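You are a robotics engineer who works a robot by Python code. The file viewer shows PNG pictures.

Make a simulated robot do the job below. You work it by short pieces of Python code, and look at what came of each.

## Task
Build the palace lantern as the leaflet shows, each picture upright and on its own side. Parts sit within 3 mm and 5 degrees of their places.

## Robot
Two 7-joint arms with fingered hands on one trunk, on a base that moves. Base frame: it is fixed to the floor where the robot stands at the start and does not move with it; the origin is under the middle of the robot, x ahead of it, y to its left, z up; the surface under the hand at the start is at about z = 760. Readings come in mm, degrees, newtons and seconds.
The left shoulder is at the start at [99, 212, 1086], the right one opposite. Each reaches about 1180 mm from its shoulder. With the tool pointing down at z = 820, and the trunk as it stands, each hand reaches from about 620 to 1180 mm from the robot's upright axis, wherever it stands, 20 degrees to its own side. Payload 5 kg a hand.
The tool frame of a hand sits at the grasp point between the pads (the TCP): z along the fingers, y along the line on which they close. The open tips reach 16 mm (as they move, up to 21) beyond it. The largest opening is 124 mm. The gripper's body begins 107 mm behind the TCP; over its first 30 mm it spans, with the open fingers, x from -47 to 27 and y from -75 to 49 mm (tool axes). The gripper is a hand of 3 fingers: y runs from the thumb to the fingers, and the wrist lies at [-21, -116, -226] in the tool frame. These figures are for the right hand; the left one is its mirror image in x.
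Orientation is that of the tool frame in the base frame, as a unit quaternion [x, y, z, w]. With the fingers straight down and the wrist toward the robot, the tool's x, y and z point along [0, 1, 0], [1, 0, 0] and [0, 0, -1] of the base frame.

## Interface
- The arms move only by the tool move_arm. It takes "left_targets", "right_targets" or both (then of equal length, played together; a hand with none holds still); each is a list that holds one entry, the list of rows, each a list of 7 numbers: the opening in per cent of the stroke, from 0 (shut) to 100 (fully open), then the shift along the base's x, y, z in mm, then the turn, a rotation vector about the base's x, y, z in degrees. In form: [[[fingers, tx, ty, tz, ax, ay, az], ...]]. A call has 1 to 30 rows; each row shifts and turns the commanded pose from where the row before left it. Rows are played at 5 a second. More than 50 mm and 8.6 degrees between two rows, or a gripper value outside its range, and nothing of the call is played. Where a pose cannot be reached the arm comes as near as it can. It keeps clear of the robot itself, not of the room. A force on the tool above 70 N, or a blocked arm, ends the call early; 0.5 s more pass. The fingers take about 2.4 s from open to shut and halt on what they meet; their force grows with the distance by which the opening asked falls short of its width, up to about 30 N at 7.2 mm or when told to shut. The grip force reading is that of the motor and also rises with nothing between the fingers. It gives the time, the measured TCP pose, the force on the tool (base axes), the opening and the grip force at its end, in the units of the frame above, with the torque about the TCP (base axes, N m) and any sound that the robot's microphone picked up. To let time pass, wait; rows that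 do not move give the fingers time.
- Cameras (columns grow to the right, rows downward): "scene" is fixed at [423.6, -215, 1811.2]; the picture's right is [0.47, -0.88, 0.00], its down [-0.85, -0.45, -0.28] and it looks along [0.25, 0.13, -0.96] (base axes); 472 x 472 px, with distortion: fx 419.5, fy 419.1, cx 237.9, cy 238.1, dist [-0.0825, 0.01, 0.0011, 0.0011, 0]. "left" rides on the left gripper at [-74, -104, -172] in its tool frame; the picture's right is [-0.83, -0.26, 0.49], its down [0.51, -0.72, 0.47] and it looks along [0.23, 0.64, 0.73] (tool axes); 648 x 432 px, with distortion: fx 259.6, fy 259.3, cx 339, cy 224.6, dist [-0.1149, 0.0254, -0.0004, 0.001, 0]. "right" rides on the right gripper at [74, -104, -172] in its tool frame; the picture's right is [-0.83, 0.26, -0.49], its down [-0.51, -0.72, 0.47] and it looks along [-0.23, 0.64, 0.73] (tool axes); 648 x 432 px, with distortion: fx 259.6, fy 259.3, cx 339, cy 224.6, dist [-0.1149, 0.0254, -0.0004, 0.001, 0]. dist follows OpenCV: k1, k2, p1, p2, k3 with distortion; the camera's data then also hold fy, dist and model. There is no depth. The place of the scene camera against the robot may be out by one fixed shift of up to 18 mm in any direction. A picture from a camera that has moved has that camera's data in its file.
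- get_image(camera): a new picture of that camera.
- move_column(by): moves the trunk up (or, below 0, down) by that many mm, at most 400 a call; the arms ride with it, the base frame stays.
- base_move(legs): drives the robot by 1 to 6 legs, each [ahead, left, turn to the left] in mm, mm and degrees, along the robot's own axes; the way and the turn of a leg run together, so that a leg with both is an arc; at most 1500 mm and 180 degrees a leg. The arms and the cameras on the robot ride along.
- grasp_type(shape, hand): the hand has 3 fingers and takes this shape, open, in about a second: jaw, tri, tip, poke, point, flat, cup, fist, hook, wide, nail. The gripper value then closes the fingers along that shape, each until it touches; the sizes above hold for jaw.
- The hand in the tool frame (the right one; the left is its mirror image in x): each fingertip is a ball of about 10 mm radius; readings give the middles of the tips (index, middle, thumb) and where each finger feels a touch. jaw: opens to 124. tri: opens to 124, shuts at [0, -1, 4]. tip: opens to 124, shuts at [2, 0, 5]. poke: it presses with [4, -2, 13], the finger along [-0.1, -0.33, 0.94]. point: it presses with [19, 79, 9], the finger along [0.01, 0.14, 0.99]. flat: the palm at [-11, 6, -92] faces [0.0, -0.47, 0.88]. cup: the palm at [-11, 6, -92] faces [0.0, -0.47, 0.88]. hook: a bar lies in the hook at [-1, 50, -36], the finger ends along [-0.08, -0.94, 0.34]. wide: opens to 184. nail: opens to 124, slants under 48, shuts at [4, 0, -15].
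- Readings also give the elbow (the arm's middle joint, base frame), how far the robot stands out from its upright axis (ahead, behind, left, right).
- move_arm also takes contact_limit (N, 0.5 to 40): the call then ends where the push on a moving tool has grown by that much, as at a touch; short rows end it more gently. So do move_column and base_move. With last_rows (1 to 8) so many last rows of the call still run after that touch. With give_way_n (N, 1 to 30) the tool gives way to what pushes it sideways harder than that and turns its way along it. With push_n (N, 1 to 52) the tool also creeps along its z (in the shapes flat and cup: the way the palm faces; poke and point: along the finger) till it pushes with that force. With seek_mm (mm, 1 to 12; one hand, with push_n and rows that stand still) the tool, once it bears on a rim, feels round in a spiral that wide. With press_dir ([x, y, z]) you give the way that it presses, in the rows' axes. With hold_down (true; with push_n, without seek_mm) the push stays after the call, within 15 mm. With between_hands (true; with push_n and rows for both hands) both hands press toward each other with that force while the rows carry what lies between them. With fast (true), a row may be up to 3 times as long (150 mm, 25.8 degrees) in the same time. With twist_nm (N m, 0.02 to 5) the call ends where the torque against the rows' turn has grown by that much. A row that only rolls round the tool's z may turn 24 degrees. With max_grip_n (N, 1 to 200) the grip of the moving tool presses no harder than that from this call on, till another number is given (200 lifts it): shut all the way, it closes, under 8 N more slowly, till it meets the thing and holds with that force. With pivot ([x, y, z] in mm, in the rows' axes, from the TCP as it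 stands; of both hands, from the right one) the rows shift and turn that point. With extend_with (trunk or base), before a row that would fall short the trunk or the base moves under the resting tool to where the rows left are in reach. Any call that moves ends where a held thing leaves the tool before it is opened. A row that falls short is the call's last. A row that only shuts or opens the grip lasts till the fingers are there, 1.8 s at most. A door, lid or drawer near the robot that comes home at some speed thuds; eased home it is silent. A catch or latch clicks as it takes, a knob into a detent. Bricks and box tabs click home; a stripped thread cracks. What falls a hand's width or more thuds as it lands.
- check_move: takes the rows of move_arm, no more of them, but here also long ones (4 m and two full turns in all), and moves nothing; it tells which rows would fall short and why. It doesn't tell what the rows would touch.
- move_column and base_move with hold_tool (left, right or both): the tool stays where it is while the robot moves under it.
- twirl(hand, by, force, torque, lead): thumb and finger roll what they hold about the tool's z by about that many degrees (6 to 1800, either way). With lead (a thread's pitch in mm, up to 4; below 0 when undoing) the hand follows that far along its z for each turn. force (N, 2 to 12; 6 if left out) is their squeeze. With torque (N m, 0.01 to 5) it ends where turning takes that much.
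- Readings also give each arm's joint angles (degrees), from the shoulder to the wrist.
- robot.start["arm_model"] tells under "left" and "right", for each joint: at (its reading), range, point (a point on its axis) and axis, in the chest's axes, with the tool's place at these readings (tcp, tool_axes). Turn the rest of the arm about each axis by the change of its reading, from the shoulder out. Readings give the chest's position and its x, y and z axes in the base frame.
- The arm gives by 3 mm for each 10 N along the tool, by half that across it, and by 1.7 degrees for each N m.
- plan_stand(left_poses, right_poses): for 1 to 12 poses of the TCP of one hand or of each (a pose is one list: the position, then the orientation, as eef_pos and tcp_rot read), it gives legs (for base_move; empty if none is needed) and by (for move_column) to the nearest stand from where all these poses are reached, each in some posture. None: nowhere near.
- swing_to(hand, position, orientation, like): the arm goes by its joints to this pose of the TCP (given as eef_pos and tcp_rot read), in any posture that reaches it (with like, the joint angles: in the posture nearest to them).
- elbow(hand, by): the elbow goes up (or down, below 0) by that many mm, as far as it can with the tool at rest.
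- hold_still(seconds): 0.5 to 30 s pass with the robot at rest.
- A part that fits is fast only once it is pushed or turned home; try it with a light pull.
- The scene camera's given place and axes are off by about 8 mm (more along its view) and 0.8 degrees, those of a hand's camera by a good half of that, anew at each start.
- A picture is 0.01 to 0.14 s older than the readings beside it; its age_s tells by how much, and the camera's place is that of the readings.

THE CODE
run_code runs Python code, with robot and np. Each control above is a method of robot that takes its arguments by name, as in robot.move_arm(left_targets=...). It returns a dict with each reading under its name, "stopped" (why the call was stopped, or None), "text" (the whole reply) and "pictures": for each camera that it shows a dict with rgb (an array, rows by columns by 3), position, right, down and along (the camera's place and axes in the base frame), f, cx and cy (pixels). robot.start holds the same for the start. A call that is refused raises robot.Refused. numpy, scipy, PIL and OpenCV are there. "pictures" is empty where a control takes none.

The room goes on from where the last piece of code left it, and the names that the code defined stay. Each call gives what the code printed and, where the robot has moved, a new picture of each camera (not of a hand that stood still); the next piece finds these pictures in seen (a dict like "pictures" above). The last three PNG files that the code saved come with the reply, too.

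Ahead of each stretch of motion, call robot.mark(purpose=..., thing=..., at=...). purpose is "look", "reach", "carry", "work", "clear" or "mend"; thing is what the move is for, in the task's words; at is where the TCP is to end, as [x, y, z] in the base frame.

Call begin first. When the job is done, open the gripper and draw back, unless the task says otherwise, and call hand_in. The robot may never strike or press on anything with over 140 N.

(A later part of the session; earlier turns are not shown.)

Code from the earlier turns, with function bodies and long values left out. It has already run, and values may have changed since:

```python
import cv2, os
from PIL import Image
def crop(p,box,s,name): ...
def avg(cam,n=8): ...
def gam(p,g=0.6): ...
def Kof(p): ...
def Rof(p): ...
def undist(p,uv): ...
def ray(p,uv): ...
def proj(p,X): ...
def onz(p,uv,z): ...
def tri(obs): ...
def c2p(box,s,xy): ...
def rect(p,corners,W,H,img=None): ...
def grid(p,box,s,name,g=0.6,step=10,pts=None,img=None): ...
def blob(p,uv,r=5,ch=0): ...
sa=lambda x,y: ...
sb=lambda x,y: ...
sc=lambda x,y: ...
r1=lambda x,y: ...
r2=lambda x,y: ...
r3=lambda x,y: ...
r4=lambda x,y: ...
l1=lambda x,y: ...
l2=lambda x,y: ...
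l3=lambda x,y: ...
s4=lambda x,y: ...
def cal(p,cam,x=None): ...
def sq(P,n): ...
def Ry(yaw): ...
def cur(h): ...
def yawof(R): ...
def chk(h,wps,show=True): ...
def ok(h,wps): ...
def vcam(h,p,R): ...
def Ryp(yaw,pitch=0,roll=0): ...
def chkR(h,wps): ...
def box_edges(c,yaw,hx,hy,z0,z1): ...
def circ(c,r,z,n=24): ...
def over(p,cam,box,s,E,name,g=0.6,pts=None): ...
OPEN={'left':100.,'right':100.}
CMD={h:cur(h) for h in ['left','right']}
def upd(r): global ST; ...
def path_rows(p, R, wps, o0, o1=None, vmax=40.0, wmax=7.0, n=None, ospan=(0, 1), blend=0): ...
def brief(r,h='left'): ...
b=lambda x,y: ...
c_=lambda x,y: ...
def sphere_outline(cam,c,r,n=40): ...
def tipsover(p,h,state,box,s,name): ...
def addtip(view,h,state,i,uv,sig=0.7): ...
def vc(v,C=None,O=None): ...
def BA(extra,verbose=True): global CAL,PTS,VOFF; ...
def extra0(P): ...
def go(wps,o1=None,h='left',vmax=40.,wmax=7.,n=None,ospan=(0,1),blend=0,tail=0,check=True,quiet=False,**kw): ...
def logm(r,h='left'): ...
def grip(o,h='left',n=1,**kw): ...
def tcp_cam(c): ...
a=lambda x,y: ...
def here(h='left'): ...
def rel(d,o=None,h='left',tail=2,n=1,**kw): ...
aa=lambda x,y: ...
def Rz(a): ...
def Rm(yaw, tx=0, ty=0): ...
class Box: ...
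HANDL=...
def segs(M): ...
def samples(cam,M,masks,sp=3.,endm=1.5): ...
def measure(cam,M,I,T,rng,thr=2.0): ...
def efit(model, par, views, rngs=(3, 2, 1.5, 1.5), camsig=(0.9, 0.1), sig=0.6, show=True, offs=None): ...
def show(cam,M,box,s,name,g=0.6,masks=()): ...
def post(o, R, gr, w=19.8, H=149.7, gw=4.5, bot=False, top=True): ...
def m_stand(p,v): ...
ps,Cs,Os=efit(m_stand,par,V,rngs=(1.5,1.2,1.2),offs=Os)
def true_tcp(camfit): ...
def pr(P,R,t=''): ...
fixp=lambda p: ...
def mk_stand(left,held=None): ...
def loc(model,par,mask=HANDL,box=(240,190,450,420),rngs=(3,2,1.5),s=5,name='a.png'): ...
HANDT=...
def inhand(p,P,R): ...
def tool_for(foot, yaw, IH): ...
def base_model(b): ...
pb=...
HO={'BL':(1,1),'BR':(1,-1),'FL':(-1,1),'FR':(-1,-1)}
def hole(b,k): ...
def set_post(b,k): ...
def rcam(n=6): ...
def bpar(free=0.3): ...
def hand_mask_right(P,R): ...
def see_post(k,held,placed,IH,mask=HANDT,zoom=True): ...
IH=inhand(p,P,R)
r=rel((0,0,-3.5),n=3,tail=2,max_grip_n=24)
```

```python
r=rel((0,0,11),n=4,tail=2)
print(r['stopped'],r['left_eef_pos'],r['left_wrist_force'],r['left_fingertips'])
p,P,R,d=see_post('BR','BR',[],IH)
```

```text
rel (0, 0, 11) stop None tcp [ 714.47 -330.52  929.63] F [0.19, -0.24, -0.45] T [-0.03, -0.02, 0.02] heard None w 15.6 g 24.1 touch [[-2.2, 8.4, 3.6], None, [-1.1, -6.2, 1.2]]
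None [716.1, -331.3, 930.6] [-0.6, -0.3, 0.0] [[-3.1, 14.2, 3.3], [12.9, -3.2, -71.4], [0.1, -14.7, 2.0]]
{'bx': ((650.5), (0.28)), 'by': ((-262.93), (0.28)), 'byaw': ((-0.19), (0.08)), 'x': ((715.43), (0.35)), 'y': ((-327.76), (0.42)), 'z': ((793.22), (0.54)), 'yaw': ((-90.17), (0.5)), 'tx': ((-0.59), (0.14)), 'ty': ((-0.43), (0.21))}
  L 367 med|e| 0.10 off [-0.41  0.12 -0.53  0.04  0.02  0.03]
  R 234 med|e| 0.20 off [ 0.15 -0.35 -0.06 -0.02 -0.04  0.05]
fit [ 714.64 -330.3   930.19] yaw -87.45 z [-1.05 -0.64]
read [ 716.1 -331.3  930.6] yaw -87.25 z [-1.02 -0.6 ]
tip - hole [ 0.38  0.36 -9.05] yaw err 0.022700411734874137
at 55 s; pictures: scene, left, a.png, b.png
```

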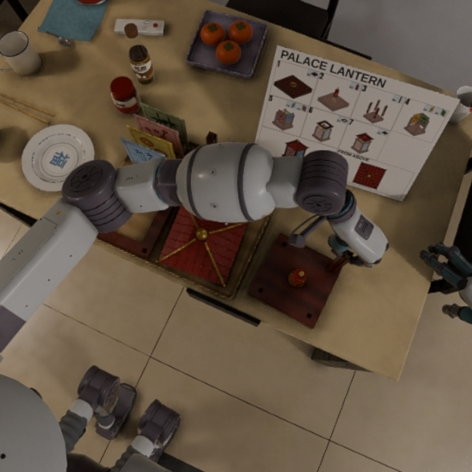

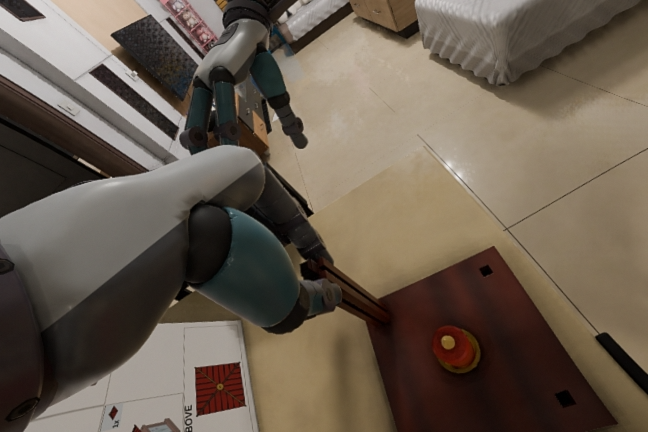

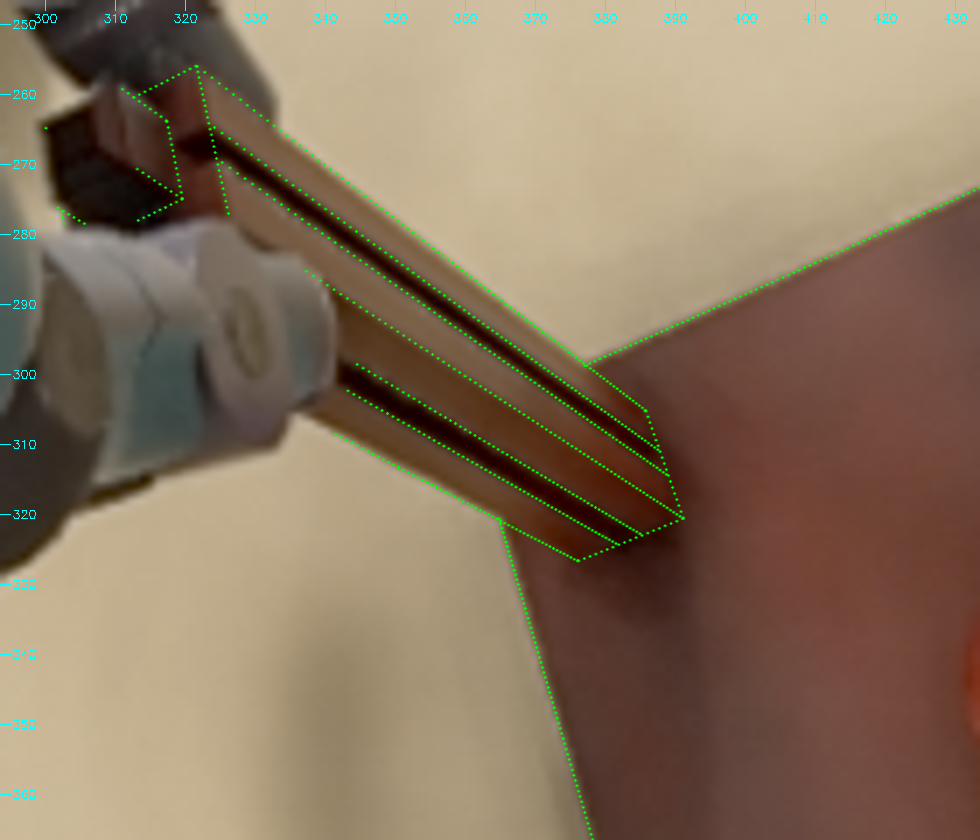

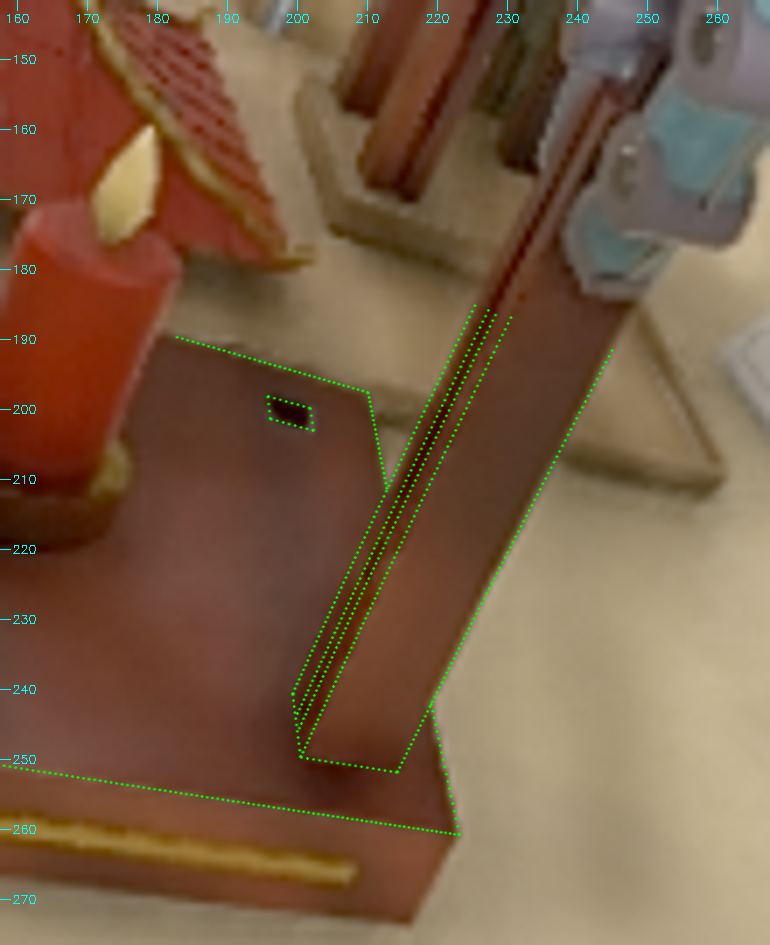

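```python
rows=[[0,0,0.3,4,0,0,0]]*3+[[0,0,0,0,0,0,0]]+[[0,0,0,-3,0,0,0]]*6
r=upd(robot.move_arm(left_targets=[[[float(v) for v in x] for x in rows]],contact_limit=6,max_grip_n=30)); brief(r)
if r['left_eef_pos'][2]<930.5 and 'heard' not in r:
    r=upd(robot.move_arm(left_targets=[[[0.,0,0,0,0,0,0]]*8],push_n=22,press_dir=[0,0,-1])); brief(r); print(r['text'][:300])
```

```text
left t 57.4 stop: stopped in row 7 (left hand): the force on the tool changed by as much as was asked; the commanded pose now lies on the row's line, as far along as the tool got pos [ 716.8 -328.5  941.3] yaw -87.25 zaxis [-1.02 -0.6 ] F [0.2, 0.4, 0.8] T [-0.01, 0.01, 0.0] w 14.0 g 29.9
    left_touch : [[-3.6, 8.3, 3.7], None, [-0.9, -8.0, 0.9]]
    left joints allow a turn about the tool's z of : [70.0, -150.0]
    stopped in row 7 (left hand) : the force on the tool changed by as much as was asked; the commanded pose now lies on the row's line, as far along as the tool got
    tips [[-3.4, 13.8, 4.5], [12.9, -3.2, -71.4], [0.3, -13.8, 2.3]] elbow [573.3, 172.4, 1010.4] J [115.3, -0.9, -64.4, 76.2, 83.1, -75.8, -15.1]
at 57 s; pictures: scene, left
```

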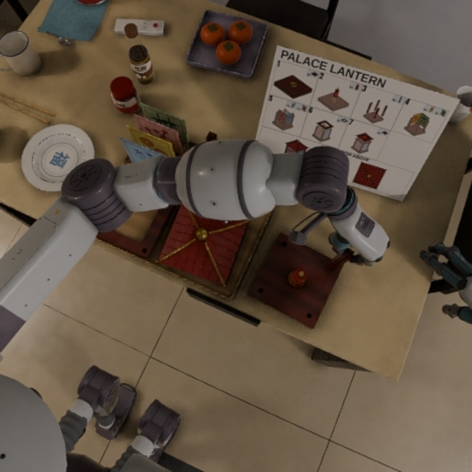

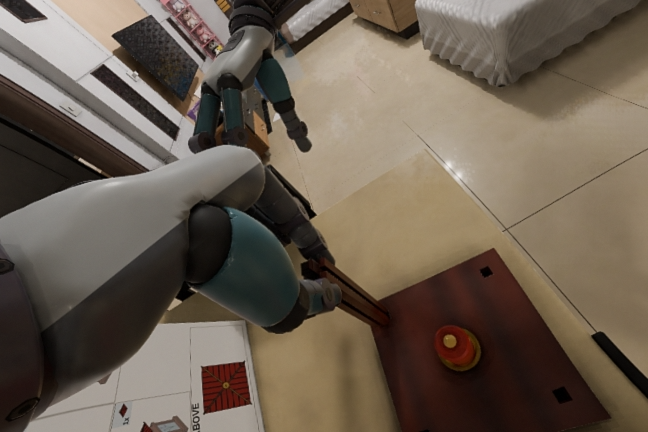

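```python
p,P,R,d=see_post('BR','BR',[],IH)
print(inhand(p,P,R)[0])
```

```text
{'bx': ((650.48), (0.28)), 'by': ((-262.84), (0.28)), 'byaw': ((-0.22), (0.08)), 'x': ((718.5), (0.34)), 'y': ((-324.72), (0.42)), 'z': ((804.35), (0.57)), 'yaw': ((-94.39), (0.56)), 'tx': ((-1.82), (0.13)), 'ty': ((-0.52), (0.21))}
  L 366 med|e| 0.09 off [ 0.49  0.31  1.74  0.04 -0.02  0.02]
  R 261 med|e| 0.26 off [-0.05 -0.42  0.24 -0.03 -0.04  0.08]
fit [ 715.44 -328.08  940.66] yaw -87.48 z [-1.03 -0.66]
read [ 716.8 -328.5  941.3] yaw -87.25 z [-1.02 -0.6 ]
tip - hole [3.77 3.37 2.09] yaw err -4.162563494435844
[  5.72  -4.68 136.18]
at 57 s; pictures: a.png, b.png
```

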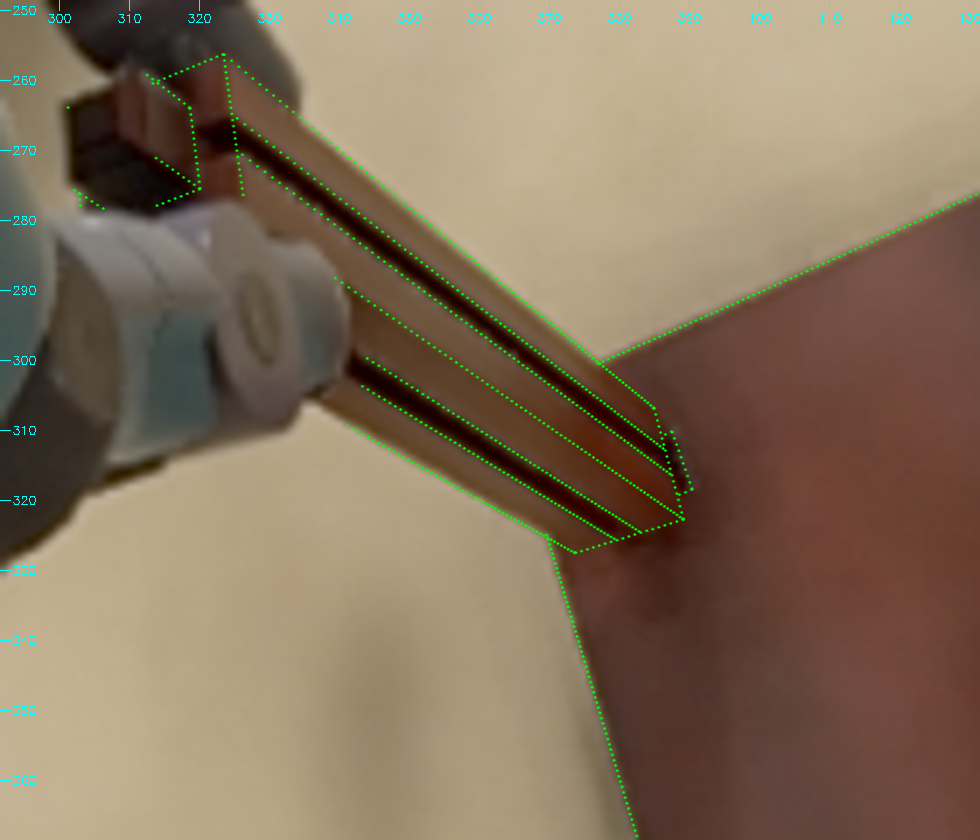

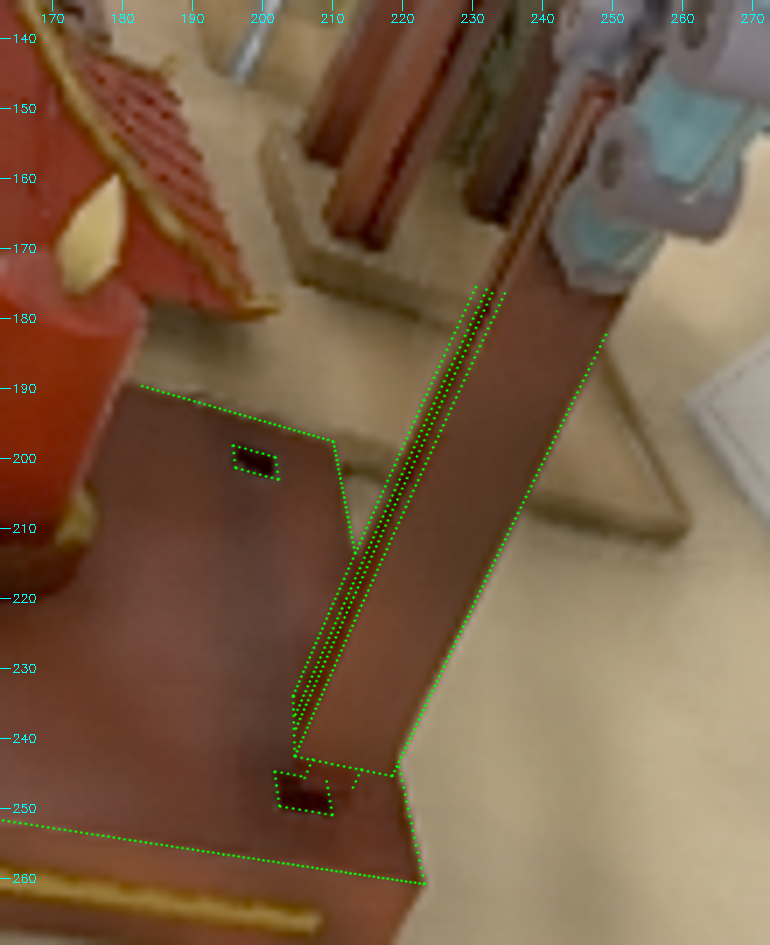

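```python
robot.mark(purpose='mend',thing='post',at=[715,-329.3,927])
IH=inhand(p,P,R)
Pt,Rt=tool_for(hole(p,'BR')+[0,0,17],-90.25,IH); pr(Pt,Rt)
CMD['left']=(P,R)
r=go([(P+[0,0,3],R),(Pt,Rt)],n=4,tail=1)
p,P,R,d=see_post('BR','BR',[],IH)
```

```text
[ 716.55 -330.01  943.63] yaw -83.31 z [-2.76 -1.38]
left t 58.8 stop: None pos [ 717.1 -329.9  943. ] yaw -83.20 zaxis [-2.88 -1.66] F [0.0, -1.0, 0.1] T [-0.02, 0.0, -0.02] w 13.7 g 30.5
    left_touch : [[-3.0, 7.6, 3.8], None, [-2.8, -7.5, 0.8]]
    left joints allow a turn about the tool's z of : [80.0, -150.0]
    tips [[-3.4, 13.8, 4.5], [12.9, -3.2, -71.4], [-1.6, -15.0, 2.5]] elbow [571.8, 174.0, 1009.4] J [115.0, -0.6, -64.0, 76.8, 82.1, -75.0, -10.4]
    cmd [ 716.55 -330.01  943.63] mount [ -72.97 -105.52 -172.01]
{'bx': ((650.5), (0.28)), 'by': ((-262.79), (0.28)), 'byaw': ((-0.21), (0.08)), 'x': ((713.71), (0.34)), 'y': ((-328.45), (0.39)), 'z': ((805.28), (0.58)), 'yaw': ((-88.67), (0.48)), 'tx': ((0.47), (0.13)), 'ty': ((0.23), (0.17))}
  L 352 med|e| 0.09 off [-0.38 -0.29  0.62  0.08 -0.    0.02]
  R 253 med|e| 0.18 off [ 0.15 -0.17 -0.06 -0.01 -0.03  0.05]
fit [ 716.26 -329.55  942.45] yaw -83.36 z [-2.91 -1.72]
read [ 717.1 -329.9  943. ] yaw -83.20 z [-2.88 -1.66]
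tip - hole [-1.54 -0.59  3.01] yaw err 1.5401155342782573
at 59 s; pictures: scene, left, a.png, b.png
```

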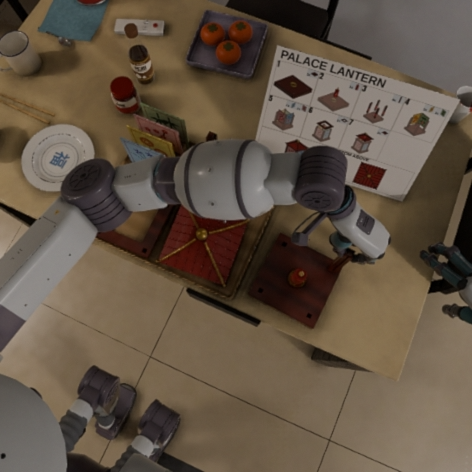

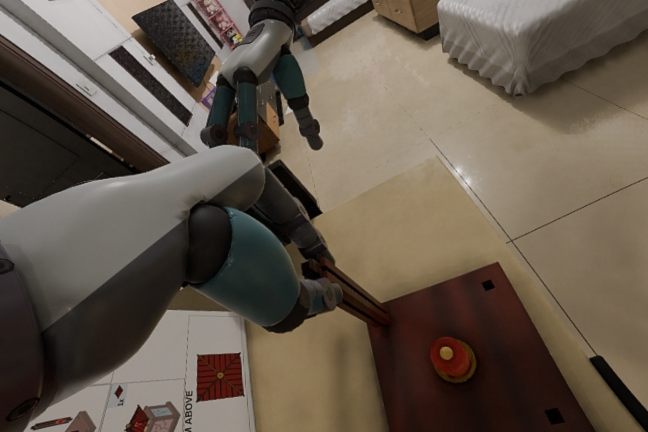

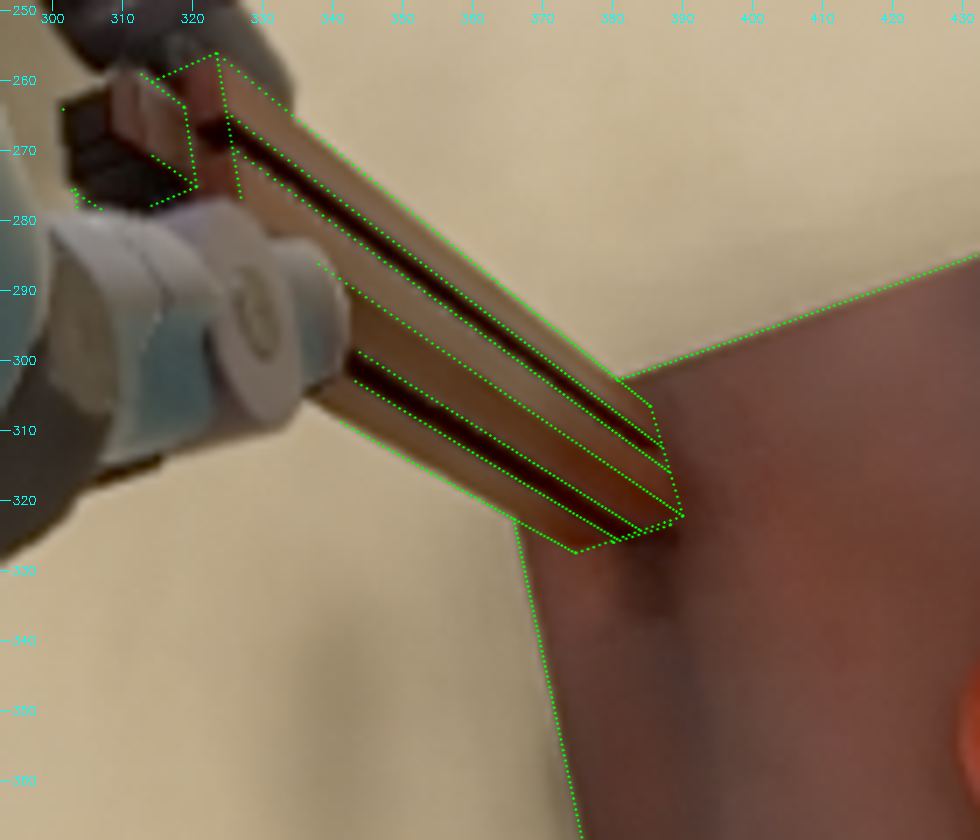

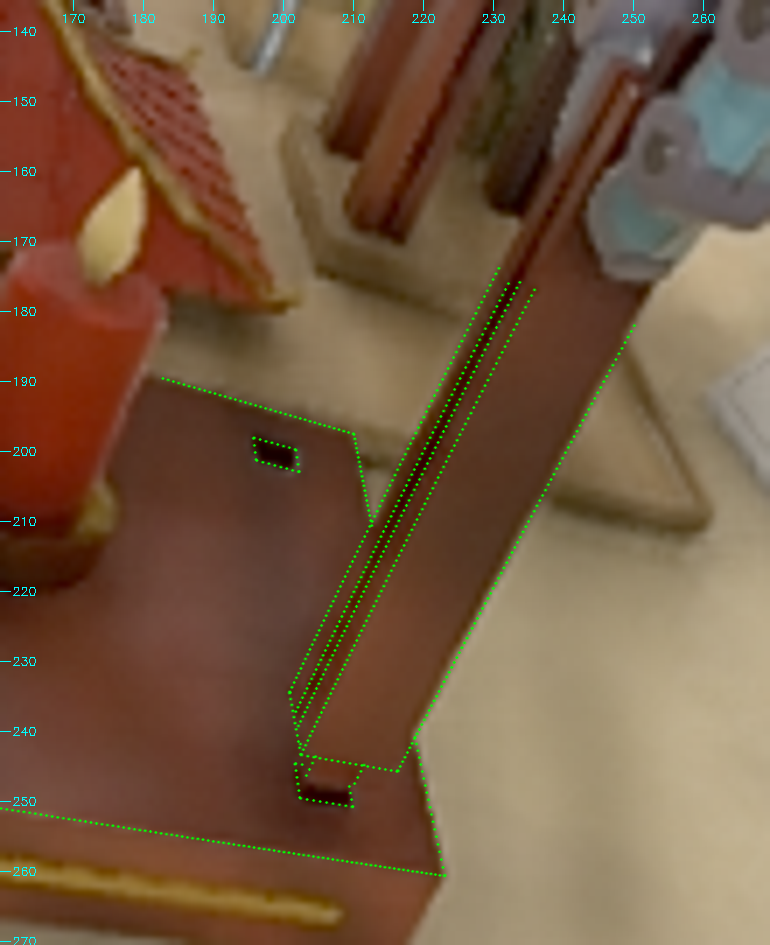

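```python
IH=inhand(p,P,R); Pt,Rt=tool_for(hole(p,'BR')+[0,0,15],-89.8,IH); CMD['left']=(P,R)
robot.mark(purpose='work',thing='post',at=(Pt-[0,0,15]).tolist())
rows=path_rows(P,R,[(Pt,Rt)],0,0,n=2)+[[0.,0,0,-3.,0,0,0]]*6
r=upd(robot.move_arm(left_targets=[rows],contact_limit=6)); brief(r)
if r['left_eef_pos'][2]<930.5 and 'heard' not in r:
    r=upd(robot.move_arm(left_targets=[[[0.,0,0,0,0,0,0]]*8],push_n=22,press_dir=[0,0,-1])); brief(r); print(r['text'][:300])
```

```text
left t 60.7 stop: None pos [ 717.6 -329.9  927.8] yaw -84.47 zaxis [-2.45 -1.49] F [-0.4, 0.8, 3.4] T [0.03, 0.03, 0.02] w 13.7 g 29.9
    left_touch : [[-3.8, 9.1, 3.8], None, [-2.6, -7.7, 0.4]]
    left joints allow a turn about the tool's z of : [70.0, -150.0]
    tips [[-3.4, 13.8, 4.5], [12.9, -3.2, -71.4], [-1.6, -15.0, 2.5]] elbow [570.0, 172.0, 999.4] J [114.0, -0.7, -64.5, 76.7, 81.6, -74.5, -12.0]
left t 62.5 stop: None pos [ 716.6 -331.1  927.5] yaw -84.23 zaxis [-2.21 -1.72] F [1.2, 0.4, 20.7] T [-0.02, 0.04, 0.07] w 14.0 g 30.3
    left_mean force : [0.88, 0.7, 18.02]
    left_touch : [[-3.0, 7.4, 4.1], None, [-0.2, -7.2, 1.0]]
    right_mean force : [-0.14, 0.19, -0.01]
    left joints allow a turn about the tool's z of : [80.0, -150.0]
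    tips [[-3.4, 13.8, 4.5], [12.9, -3.2, -71.4], [-0.4, -14.8, 2.2]] elbow [568.3, 175.8, 999.3] J [113.6, -0.6, -64.4, 76.9, 81.2, -74.2, -12.0]
time_s: 62.5
left_eef_pos: [716.6, -331.1, 927.5]
left_tcp_rot: [0.998, 0.05, -0.02, 0.014]
left_wrist_force: [1.2, 0.4, 20.7]
left_mean force: [0.88, 0.7, 18.02]
left_ft_torque: [-0.02, 0.04, 0.07]
left_width: 14.0
left_grip_force: 30.3
left_shape: tip
left_fingertips: [[-3.4, 13.8, 4.5], [12.9, -3
at 63 s; pictures: scene, left
```

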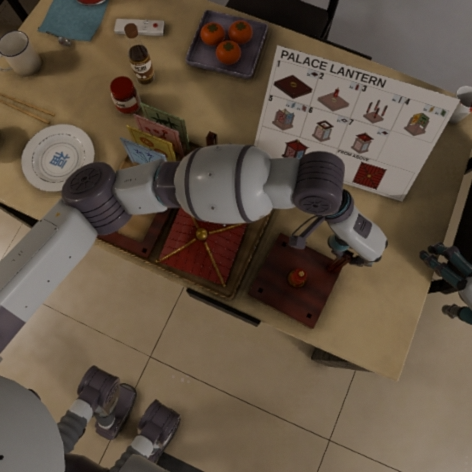

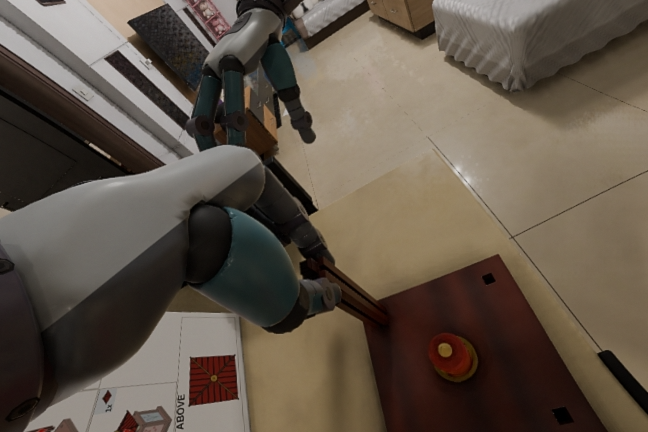

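```python
r=robot.get_image(camera='left'); print(r.get('left_wrist_force'))
robot.mark(purpose='clear',thing='post',at=[716,-330,990])
r=grip(30,n=2,max_grip_n=16)
p,P,R,d=see_post('BR','BR',[],IH,mask=HANDL)
```

```text
None
left t 65.2 stop: None pos [ 718.1 -332.4  928.3] yaw -84.23 zaxis [-2.21 -1.72] F [-0.3, -0.9, 0.4] T [-0.01, 0.01, 0.0] w 39.9 g 0.1
    left_mean force : [0.01, 0.0, 0.28]
    right_mean force : [-0.03, 0.02, -0.13]
    left joints allow a turn about the tool's z of : [70.0, -150.0]
    tips [[-0.4, 28.4, 5.1], [12.8, -4.4, -57.0], [-0.5, -29.7, 2.9]] elbow [570.5, 172.0, 995.2] J [113.7, -0.6, -64.2, 77.1, 81.1, -74.4, -11.9]
{'bx': ((650.47), (0.28)), 'by': ((-262.91), (0.28)), 'byaw': ((-0.15), (0.08)), 'x': ((715.66), (0.35)), 'y': ((-327.82), (0.44)), 'z': ((790.73), (0.74)), 'yaw': ((-89.43), (0.55)), 'tx': ((-0.16), (0.15)), 'ty': ((-1.84), (0.22))}
  L 346 med|e| 0.11 off [-0.37  0.35  0.53  0.05  0.01  0.04]
  R 239 med|e| 0.20 off [ 0.   -0.41  0.08 -0.03 -0.04  0.03]
fit [ 716.38 -330.88  927.34] yaw -84.26 z [-2.13 -1.78]
read [ 718.1 -332.4  928.3] yaw -84.23 z [-2.21 -1.72]
tip - hole [  0.51   0.54 -11.54] yaw err 0.7257802074893362
at 66 s; pictures: scene, left, a.png, b.png
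```

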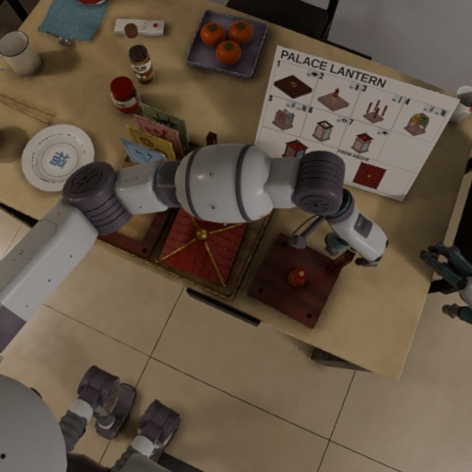

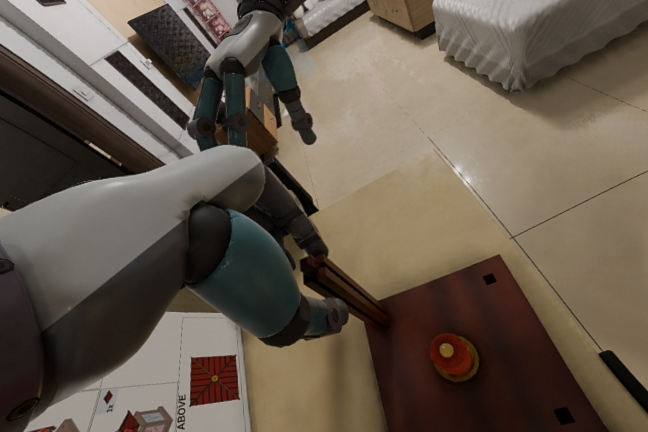

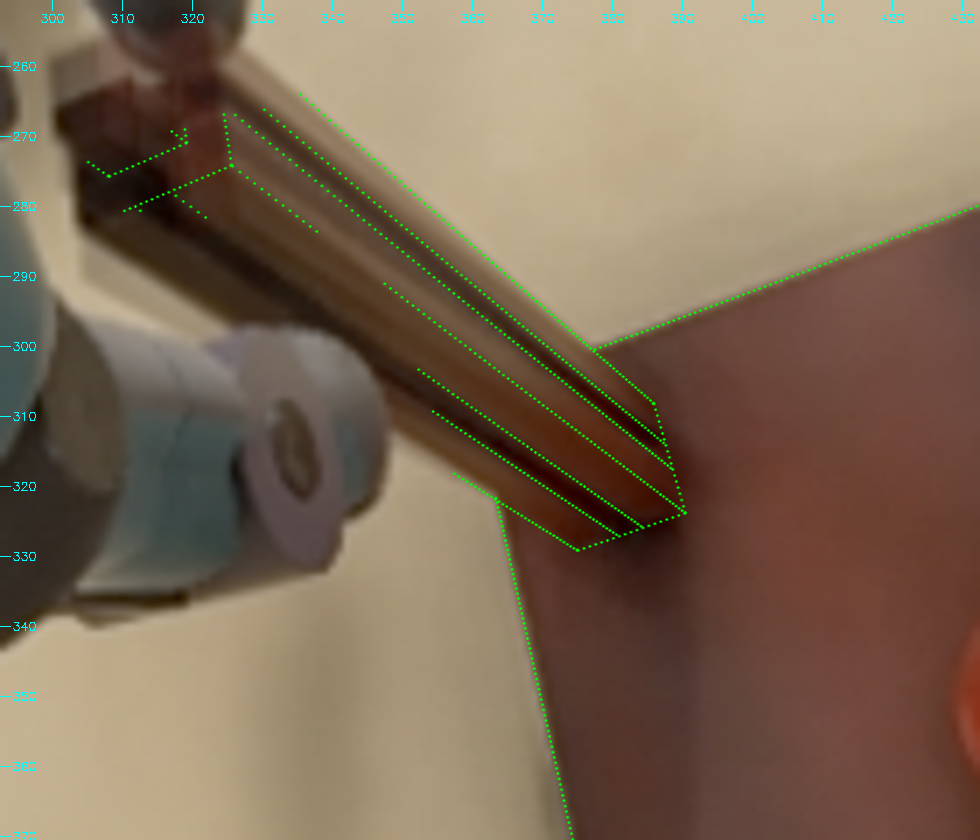

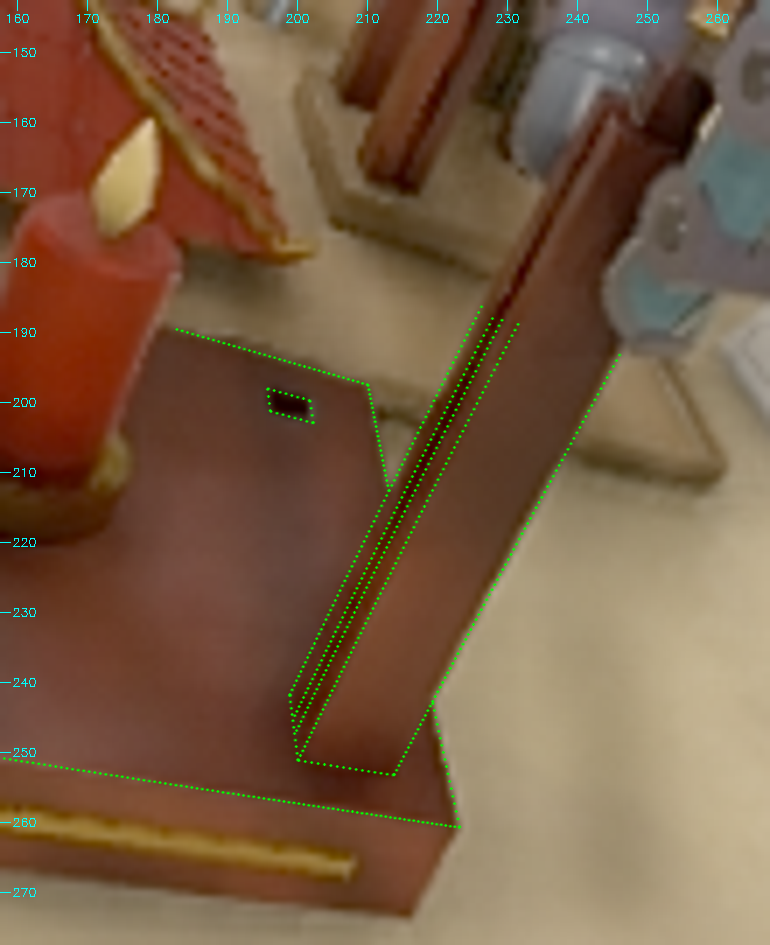

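```python
p,P,R,d=see_post('BR','BR',[],IH,mask=HANDL)
ims=[robot.get_image(camera='left') for i in range(4)]
print([i.get('time_s') for i in ims],[i['text'][:80] for i in ims][:1])
Image.fromarray(np.hstack([cv2.resize(gam(i['pictures']['left'])[235:335,285:400],None,fx=3,fy=3) for i in ims])).save('c.png')
```

```text
{'bx': ((650.48), (0.28)), 'by': ((-262.91), (0.28)), 'byaw': ((-0.16), (0.08)), 'x': ((715.44), (0.36)), 'y': ((-328.22), (0.44)), 'z': ((790.41), (0.83)), 'yaw': ((-89.31), (0.54)), 'tx': ((0.03), (0.15)), 'ty': ((-1.52), (0.22))}
  L 342 med|e| 0.08 off [-0.35  0.35  0.52  0.05  0.01  0.04]
  R 234 med|e| 0.19 off [ 0.05 -0.43  0.07 -0.03 -0.04  0.03]
fit [ 716.37 -330.87  927.34] yaw -84.26 z [-2.13 -1.78]
read [ 718.1 -332.4  928.3] yaw -84.23 z [-2.21 -1.72]
tip - hole [  0.25   0.07 -11.86] yaw err 0.8495747731767693
[None, None, None, None] ['taken']
at 66 s; pictures: a.png, b.png, c.png
```

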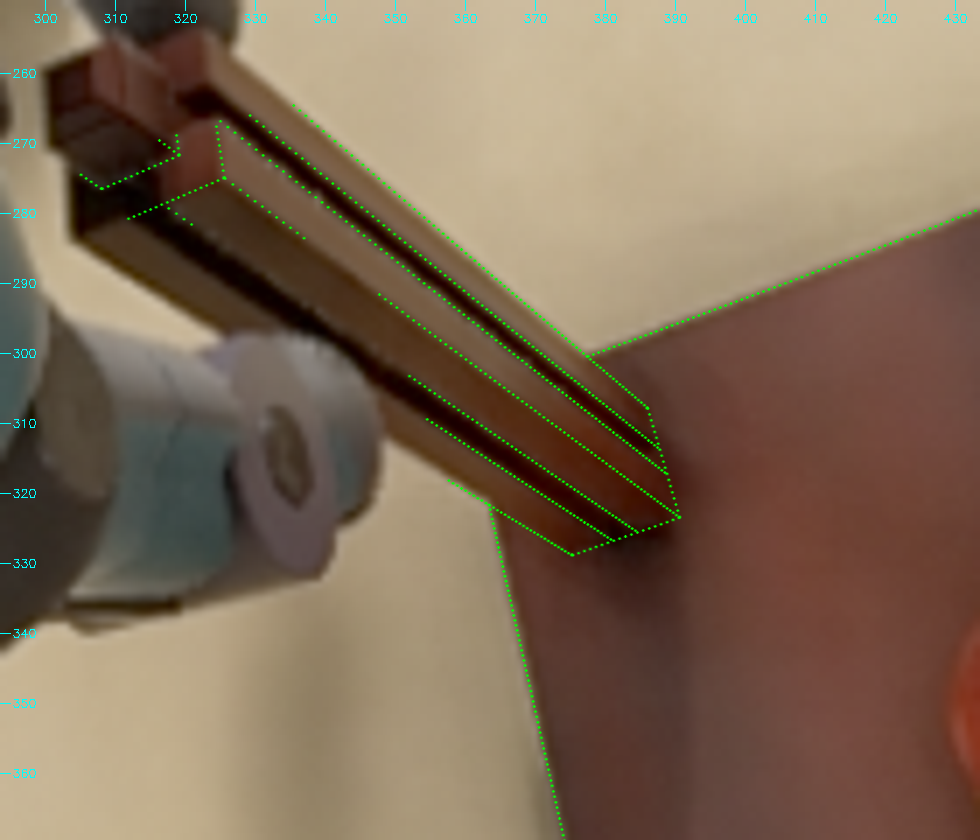

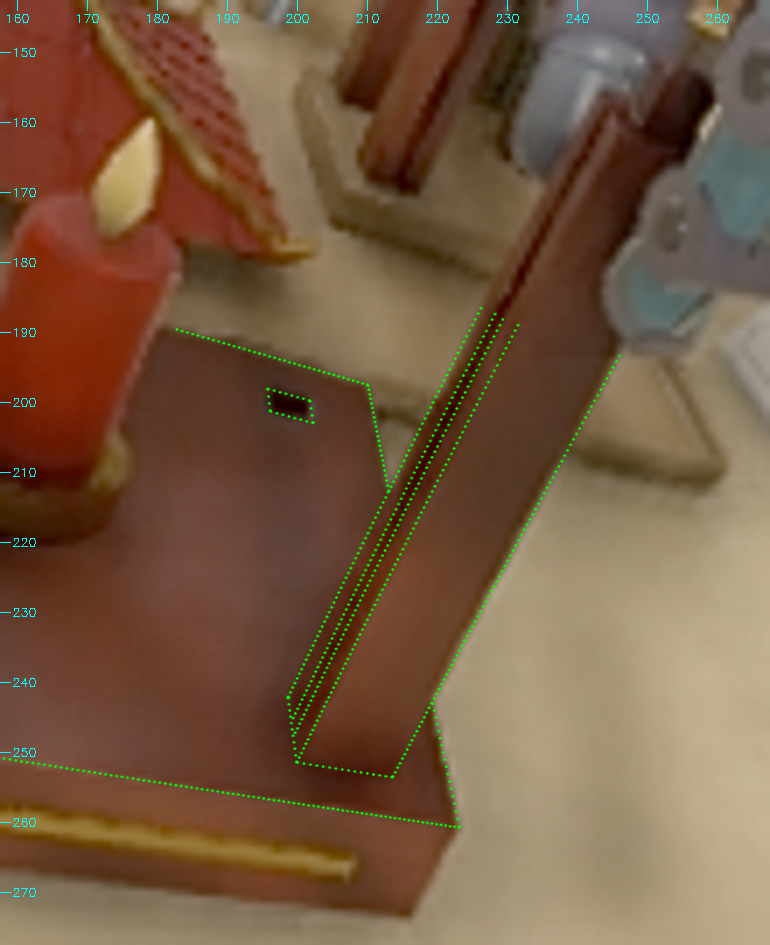

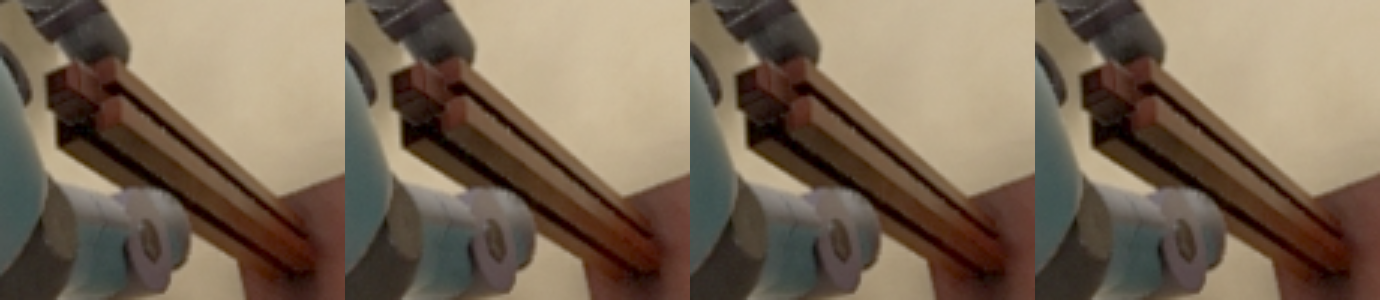

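```python
CMD['left']=(P,R)
def pick_approach(k,yaw,via,left,z=918):
    R=Ry(yaw); t=np.array([ps['x'+k],ps['y'+k],z])-R.apply([-1.0,-0.5,0])
    robot.mark(purpose='reach',thing='post',at=t.tolist())
    r=go(via+[(t+[0,0,72],R),(t+[0,0,48],R)],o1=28,blend=0.7,quiet=True)
    r=go([(t,R)],vmax=12,contact_limit=3)
    p,P,R,L,Cm=loc(mk_stand(left),{'d':(0,0.01)})
    print('post in tool',R.inv().apply([ps['x'+k],ps['y'+k],P[2]]-P)); return P,R
r=go([(P+[0,0,45],R)],vmax=20,quiet=True)
P,R=pick_approach('BL',3.7,[(P+[0,15,75],Ry(-80))],['BL','FL','FR'])
def see_set(placed,views=None,init=None):
    par=bpar()
    for k in placed:
        h=hole(pb,k); i=(init or {})
        par.update({'x'+k:(h[0],.4),'y'+k:(h[1],.4),'yaw'+k:(pb['byaw'],2),'tx'+k:(i.get('tx'+k,0),1.5),'ty'+k:(i.get('ty'+k,0),1.5)})
    def mod(p,v):
        M=base_model(p)
        for k in placed:
            Q=Rm(p['yaw'+k],p['tx'+k],p['ty'+k]); sx,sy=HO[k]; M+=post(np.array([p['x'+k],p['y'+k],p['bz']])+Q@[0,0,149.7],Q,[(-sx,0),(0,-sy)])
        return M
    p,C,O=efit(mod,par,views); return p,C,mod
p,C,mod=see_set(['BR'],{'R':('right',rcam(),[])},{'tyBR':-0.7})
show(C['R'],mod(p,0),(170,130,280,270),7,'b.png');
```

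```text
left t 72.5 stop: None pos [831.9  63.4 905. ] yaw 3.56 zaxis [-0.8  -0.19] F [0.1, -0.2, 0.4] T [-0.03, -0.01, 0.0] w 35.6 g 0.0
    left joints allow a turn about the tool's z of : [210.0, -130.0]
    tips [[-0.6, 26.9, 5.2], [13.2, -5.0, -55.7], [-0.6, -26.9, 2.7]] elbow [511.4, 445.9, 999.9] J [112.1, 33.0, -66.0, 101.8, 48.2, -92.5, 62.4]
    cmd [831.22  63.4  918.  ] mount [ -73.5 -101.5 -172.2]
{}
  L 380 med|e| 0.19 off [-0.27  1.57  0.01  0.04  0.09 -0.18]
fit [833.28  63.48 904.08] yaw 3.70 z [-0.76 -0.22]
cam [834.41  62.92 904.89] yaw 3.63 z [-0.79 -0.04]
read [831.9  63.4 905. ] yaw 3.56 z [-0.8  -0.19]
post in tool [-0.94 -2.56  0.04]
{'bx': ((650.38), (0.26)), 'by': ((-262.89), (0.28)), 'byaw': ((-0.26), (0.1)), 'xBR': ((715.4), (0.29)), 'yBR': ((-328.16), (0.38)), 'yawBR': ((-0.21), (0.7)), 'txBR': ((0.38), (0.21)), 'tyBR': ((0.55), (0.48))}
  R 289 med|e| 0.19 off [-0.27 -0.32  0.16 -0.04 -0.02  0.05]
at 73 s; pictures: scene, left, a.png, b.png
```

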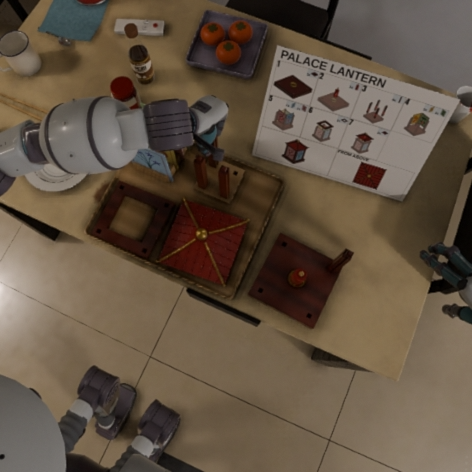

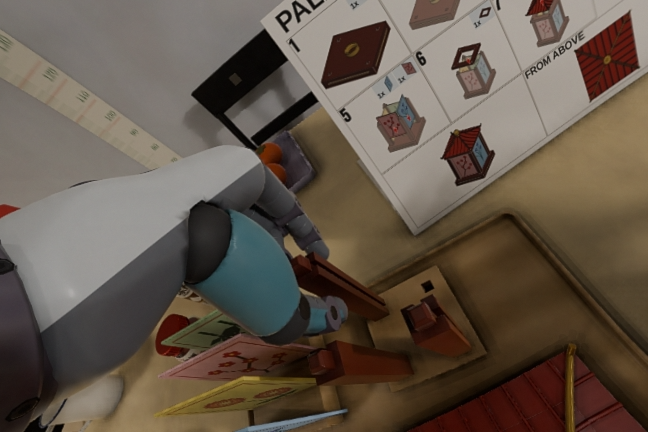

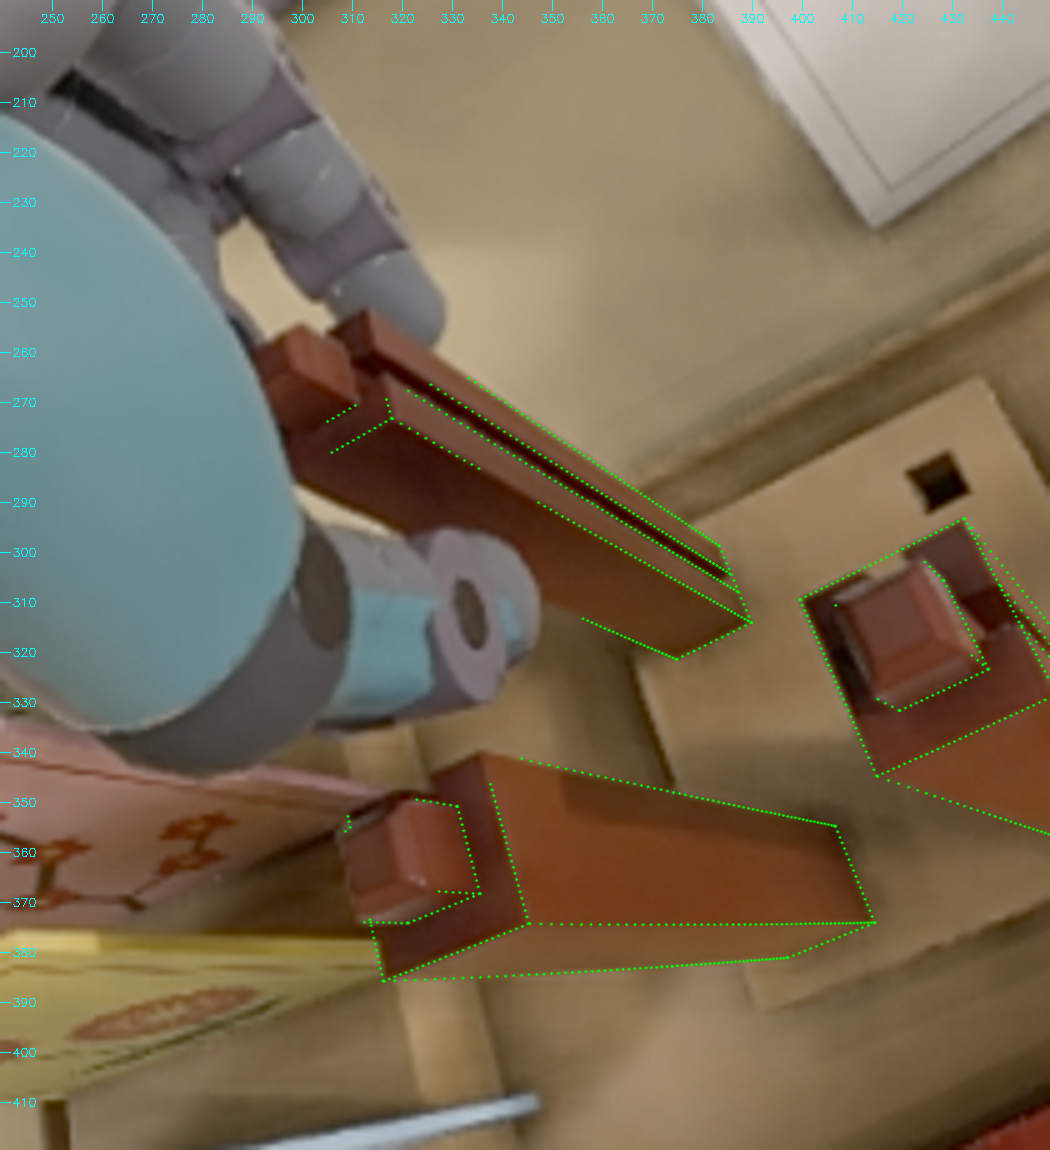

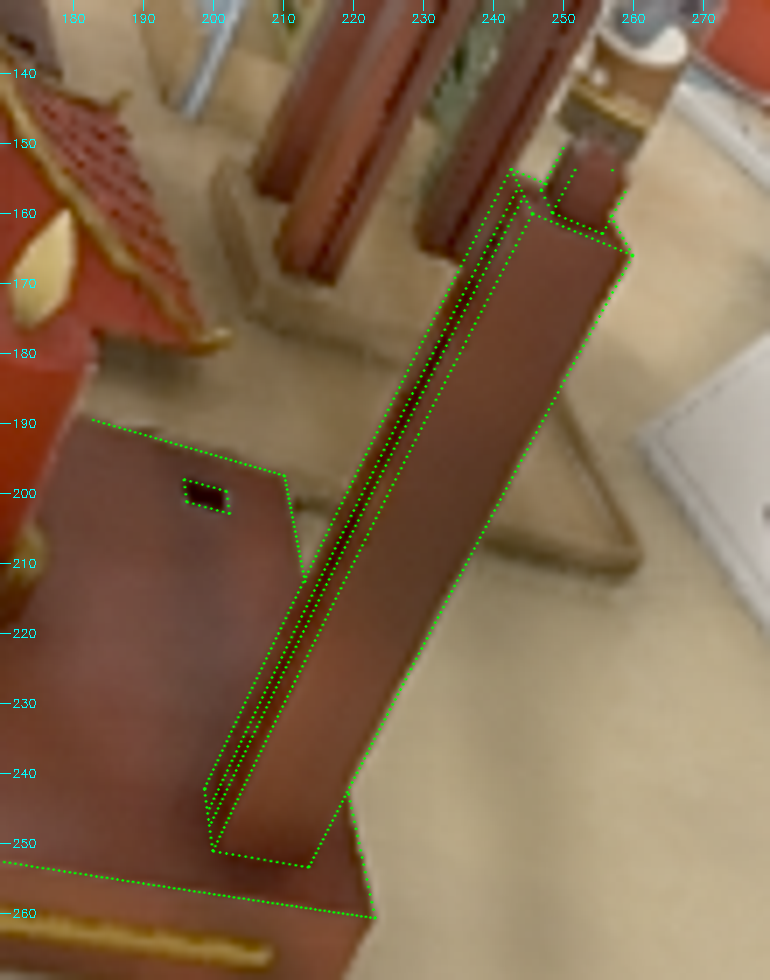

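```python
CMD['left']=(P,R)
def pinch_lift(k,yaw,P,R,left):
    Rg=Ry(yaw); t=np.array([ps['x'+k],ps['y'+k],P[2]])-Rg.apply([-1.0,-0.3,0]); CMD['left']=(P,R)
    rows=path_rows(P,R,[(t,Rg)],OPEN['left'],22,n=1)
    r=upd(robot.move_arm(left_targets=[rows+[[0.,0,0,0,0,0,0]]*2],max_grip_n=16)); OPEN['left']=0; CMD['left']=(t,Rg); brief(r)
    m=mk_stand(left,k)
    p,P,R,L,Cm=loc(m,{'x':(ps['x'+k],.5),'y':(ps['y'+k],.5),'z':(780,.5),'yaw':(3.6,4),'tx':(0,2),'ty':(0,2)},mask=HANDT)
    return p,P,R,m
p,P,R,m=pinch_lift('BL',4.5,P,R,['FL','FR'])
```

```text
left t 74.4 stop: None pos [830.1  64.2 904.5] yaw 4.05 zaxis [ 0.17 -0.16] F [0.4, -0.1, 0.6] T [0.0, -0.05, -0.01] w 15.2 g 16.2
    left_mean force : [0.2, 0.3, 0.09]
    left_touch : [[-3.5, 7.1, 4.2], None, [-0.7, -9.3, 3.6]]
    right_mean force : [0.2, 0.24, 0.15]
    left joints allow a turn about the tool's z of : [210.0, -120.0]
    tips [[-3.5, 13.3, 5.1], [12.6, -4.7, -64.8], [0.4, -17.7, 2.3]] elbow [508.6, 447.6, 1003.7] J [112.8, 33.6, -67.1, 103.1, 47.6, -92.3, 64.1]
{'x': ((830.91), (0.27)), 'y': ((62.44), (0.25)), 'z': ((779.9), (0.46)), 'yaw': ((-4.5), (0.54)), 'tx': ((0.33), (0.15)), 'ty': ((-0.6), (0.12))}
  L 427 med|e| 0.14 off [ 0.1   0.37 -0.23  0.04  0.13 -0.12]
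fit [830.33  63.54 904.04] yaw 4.08 z [ 0.3  -0.21]
cam [830.77  64.04 904.37] yaw 4.07 z [ 0.29 -0.02]
read [830.1  64.2 904.5] yaw 4.05 z [ 0.17 -0.16]
at 74 s; pictures: scene, left, a.png
```

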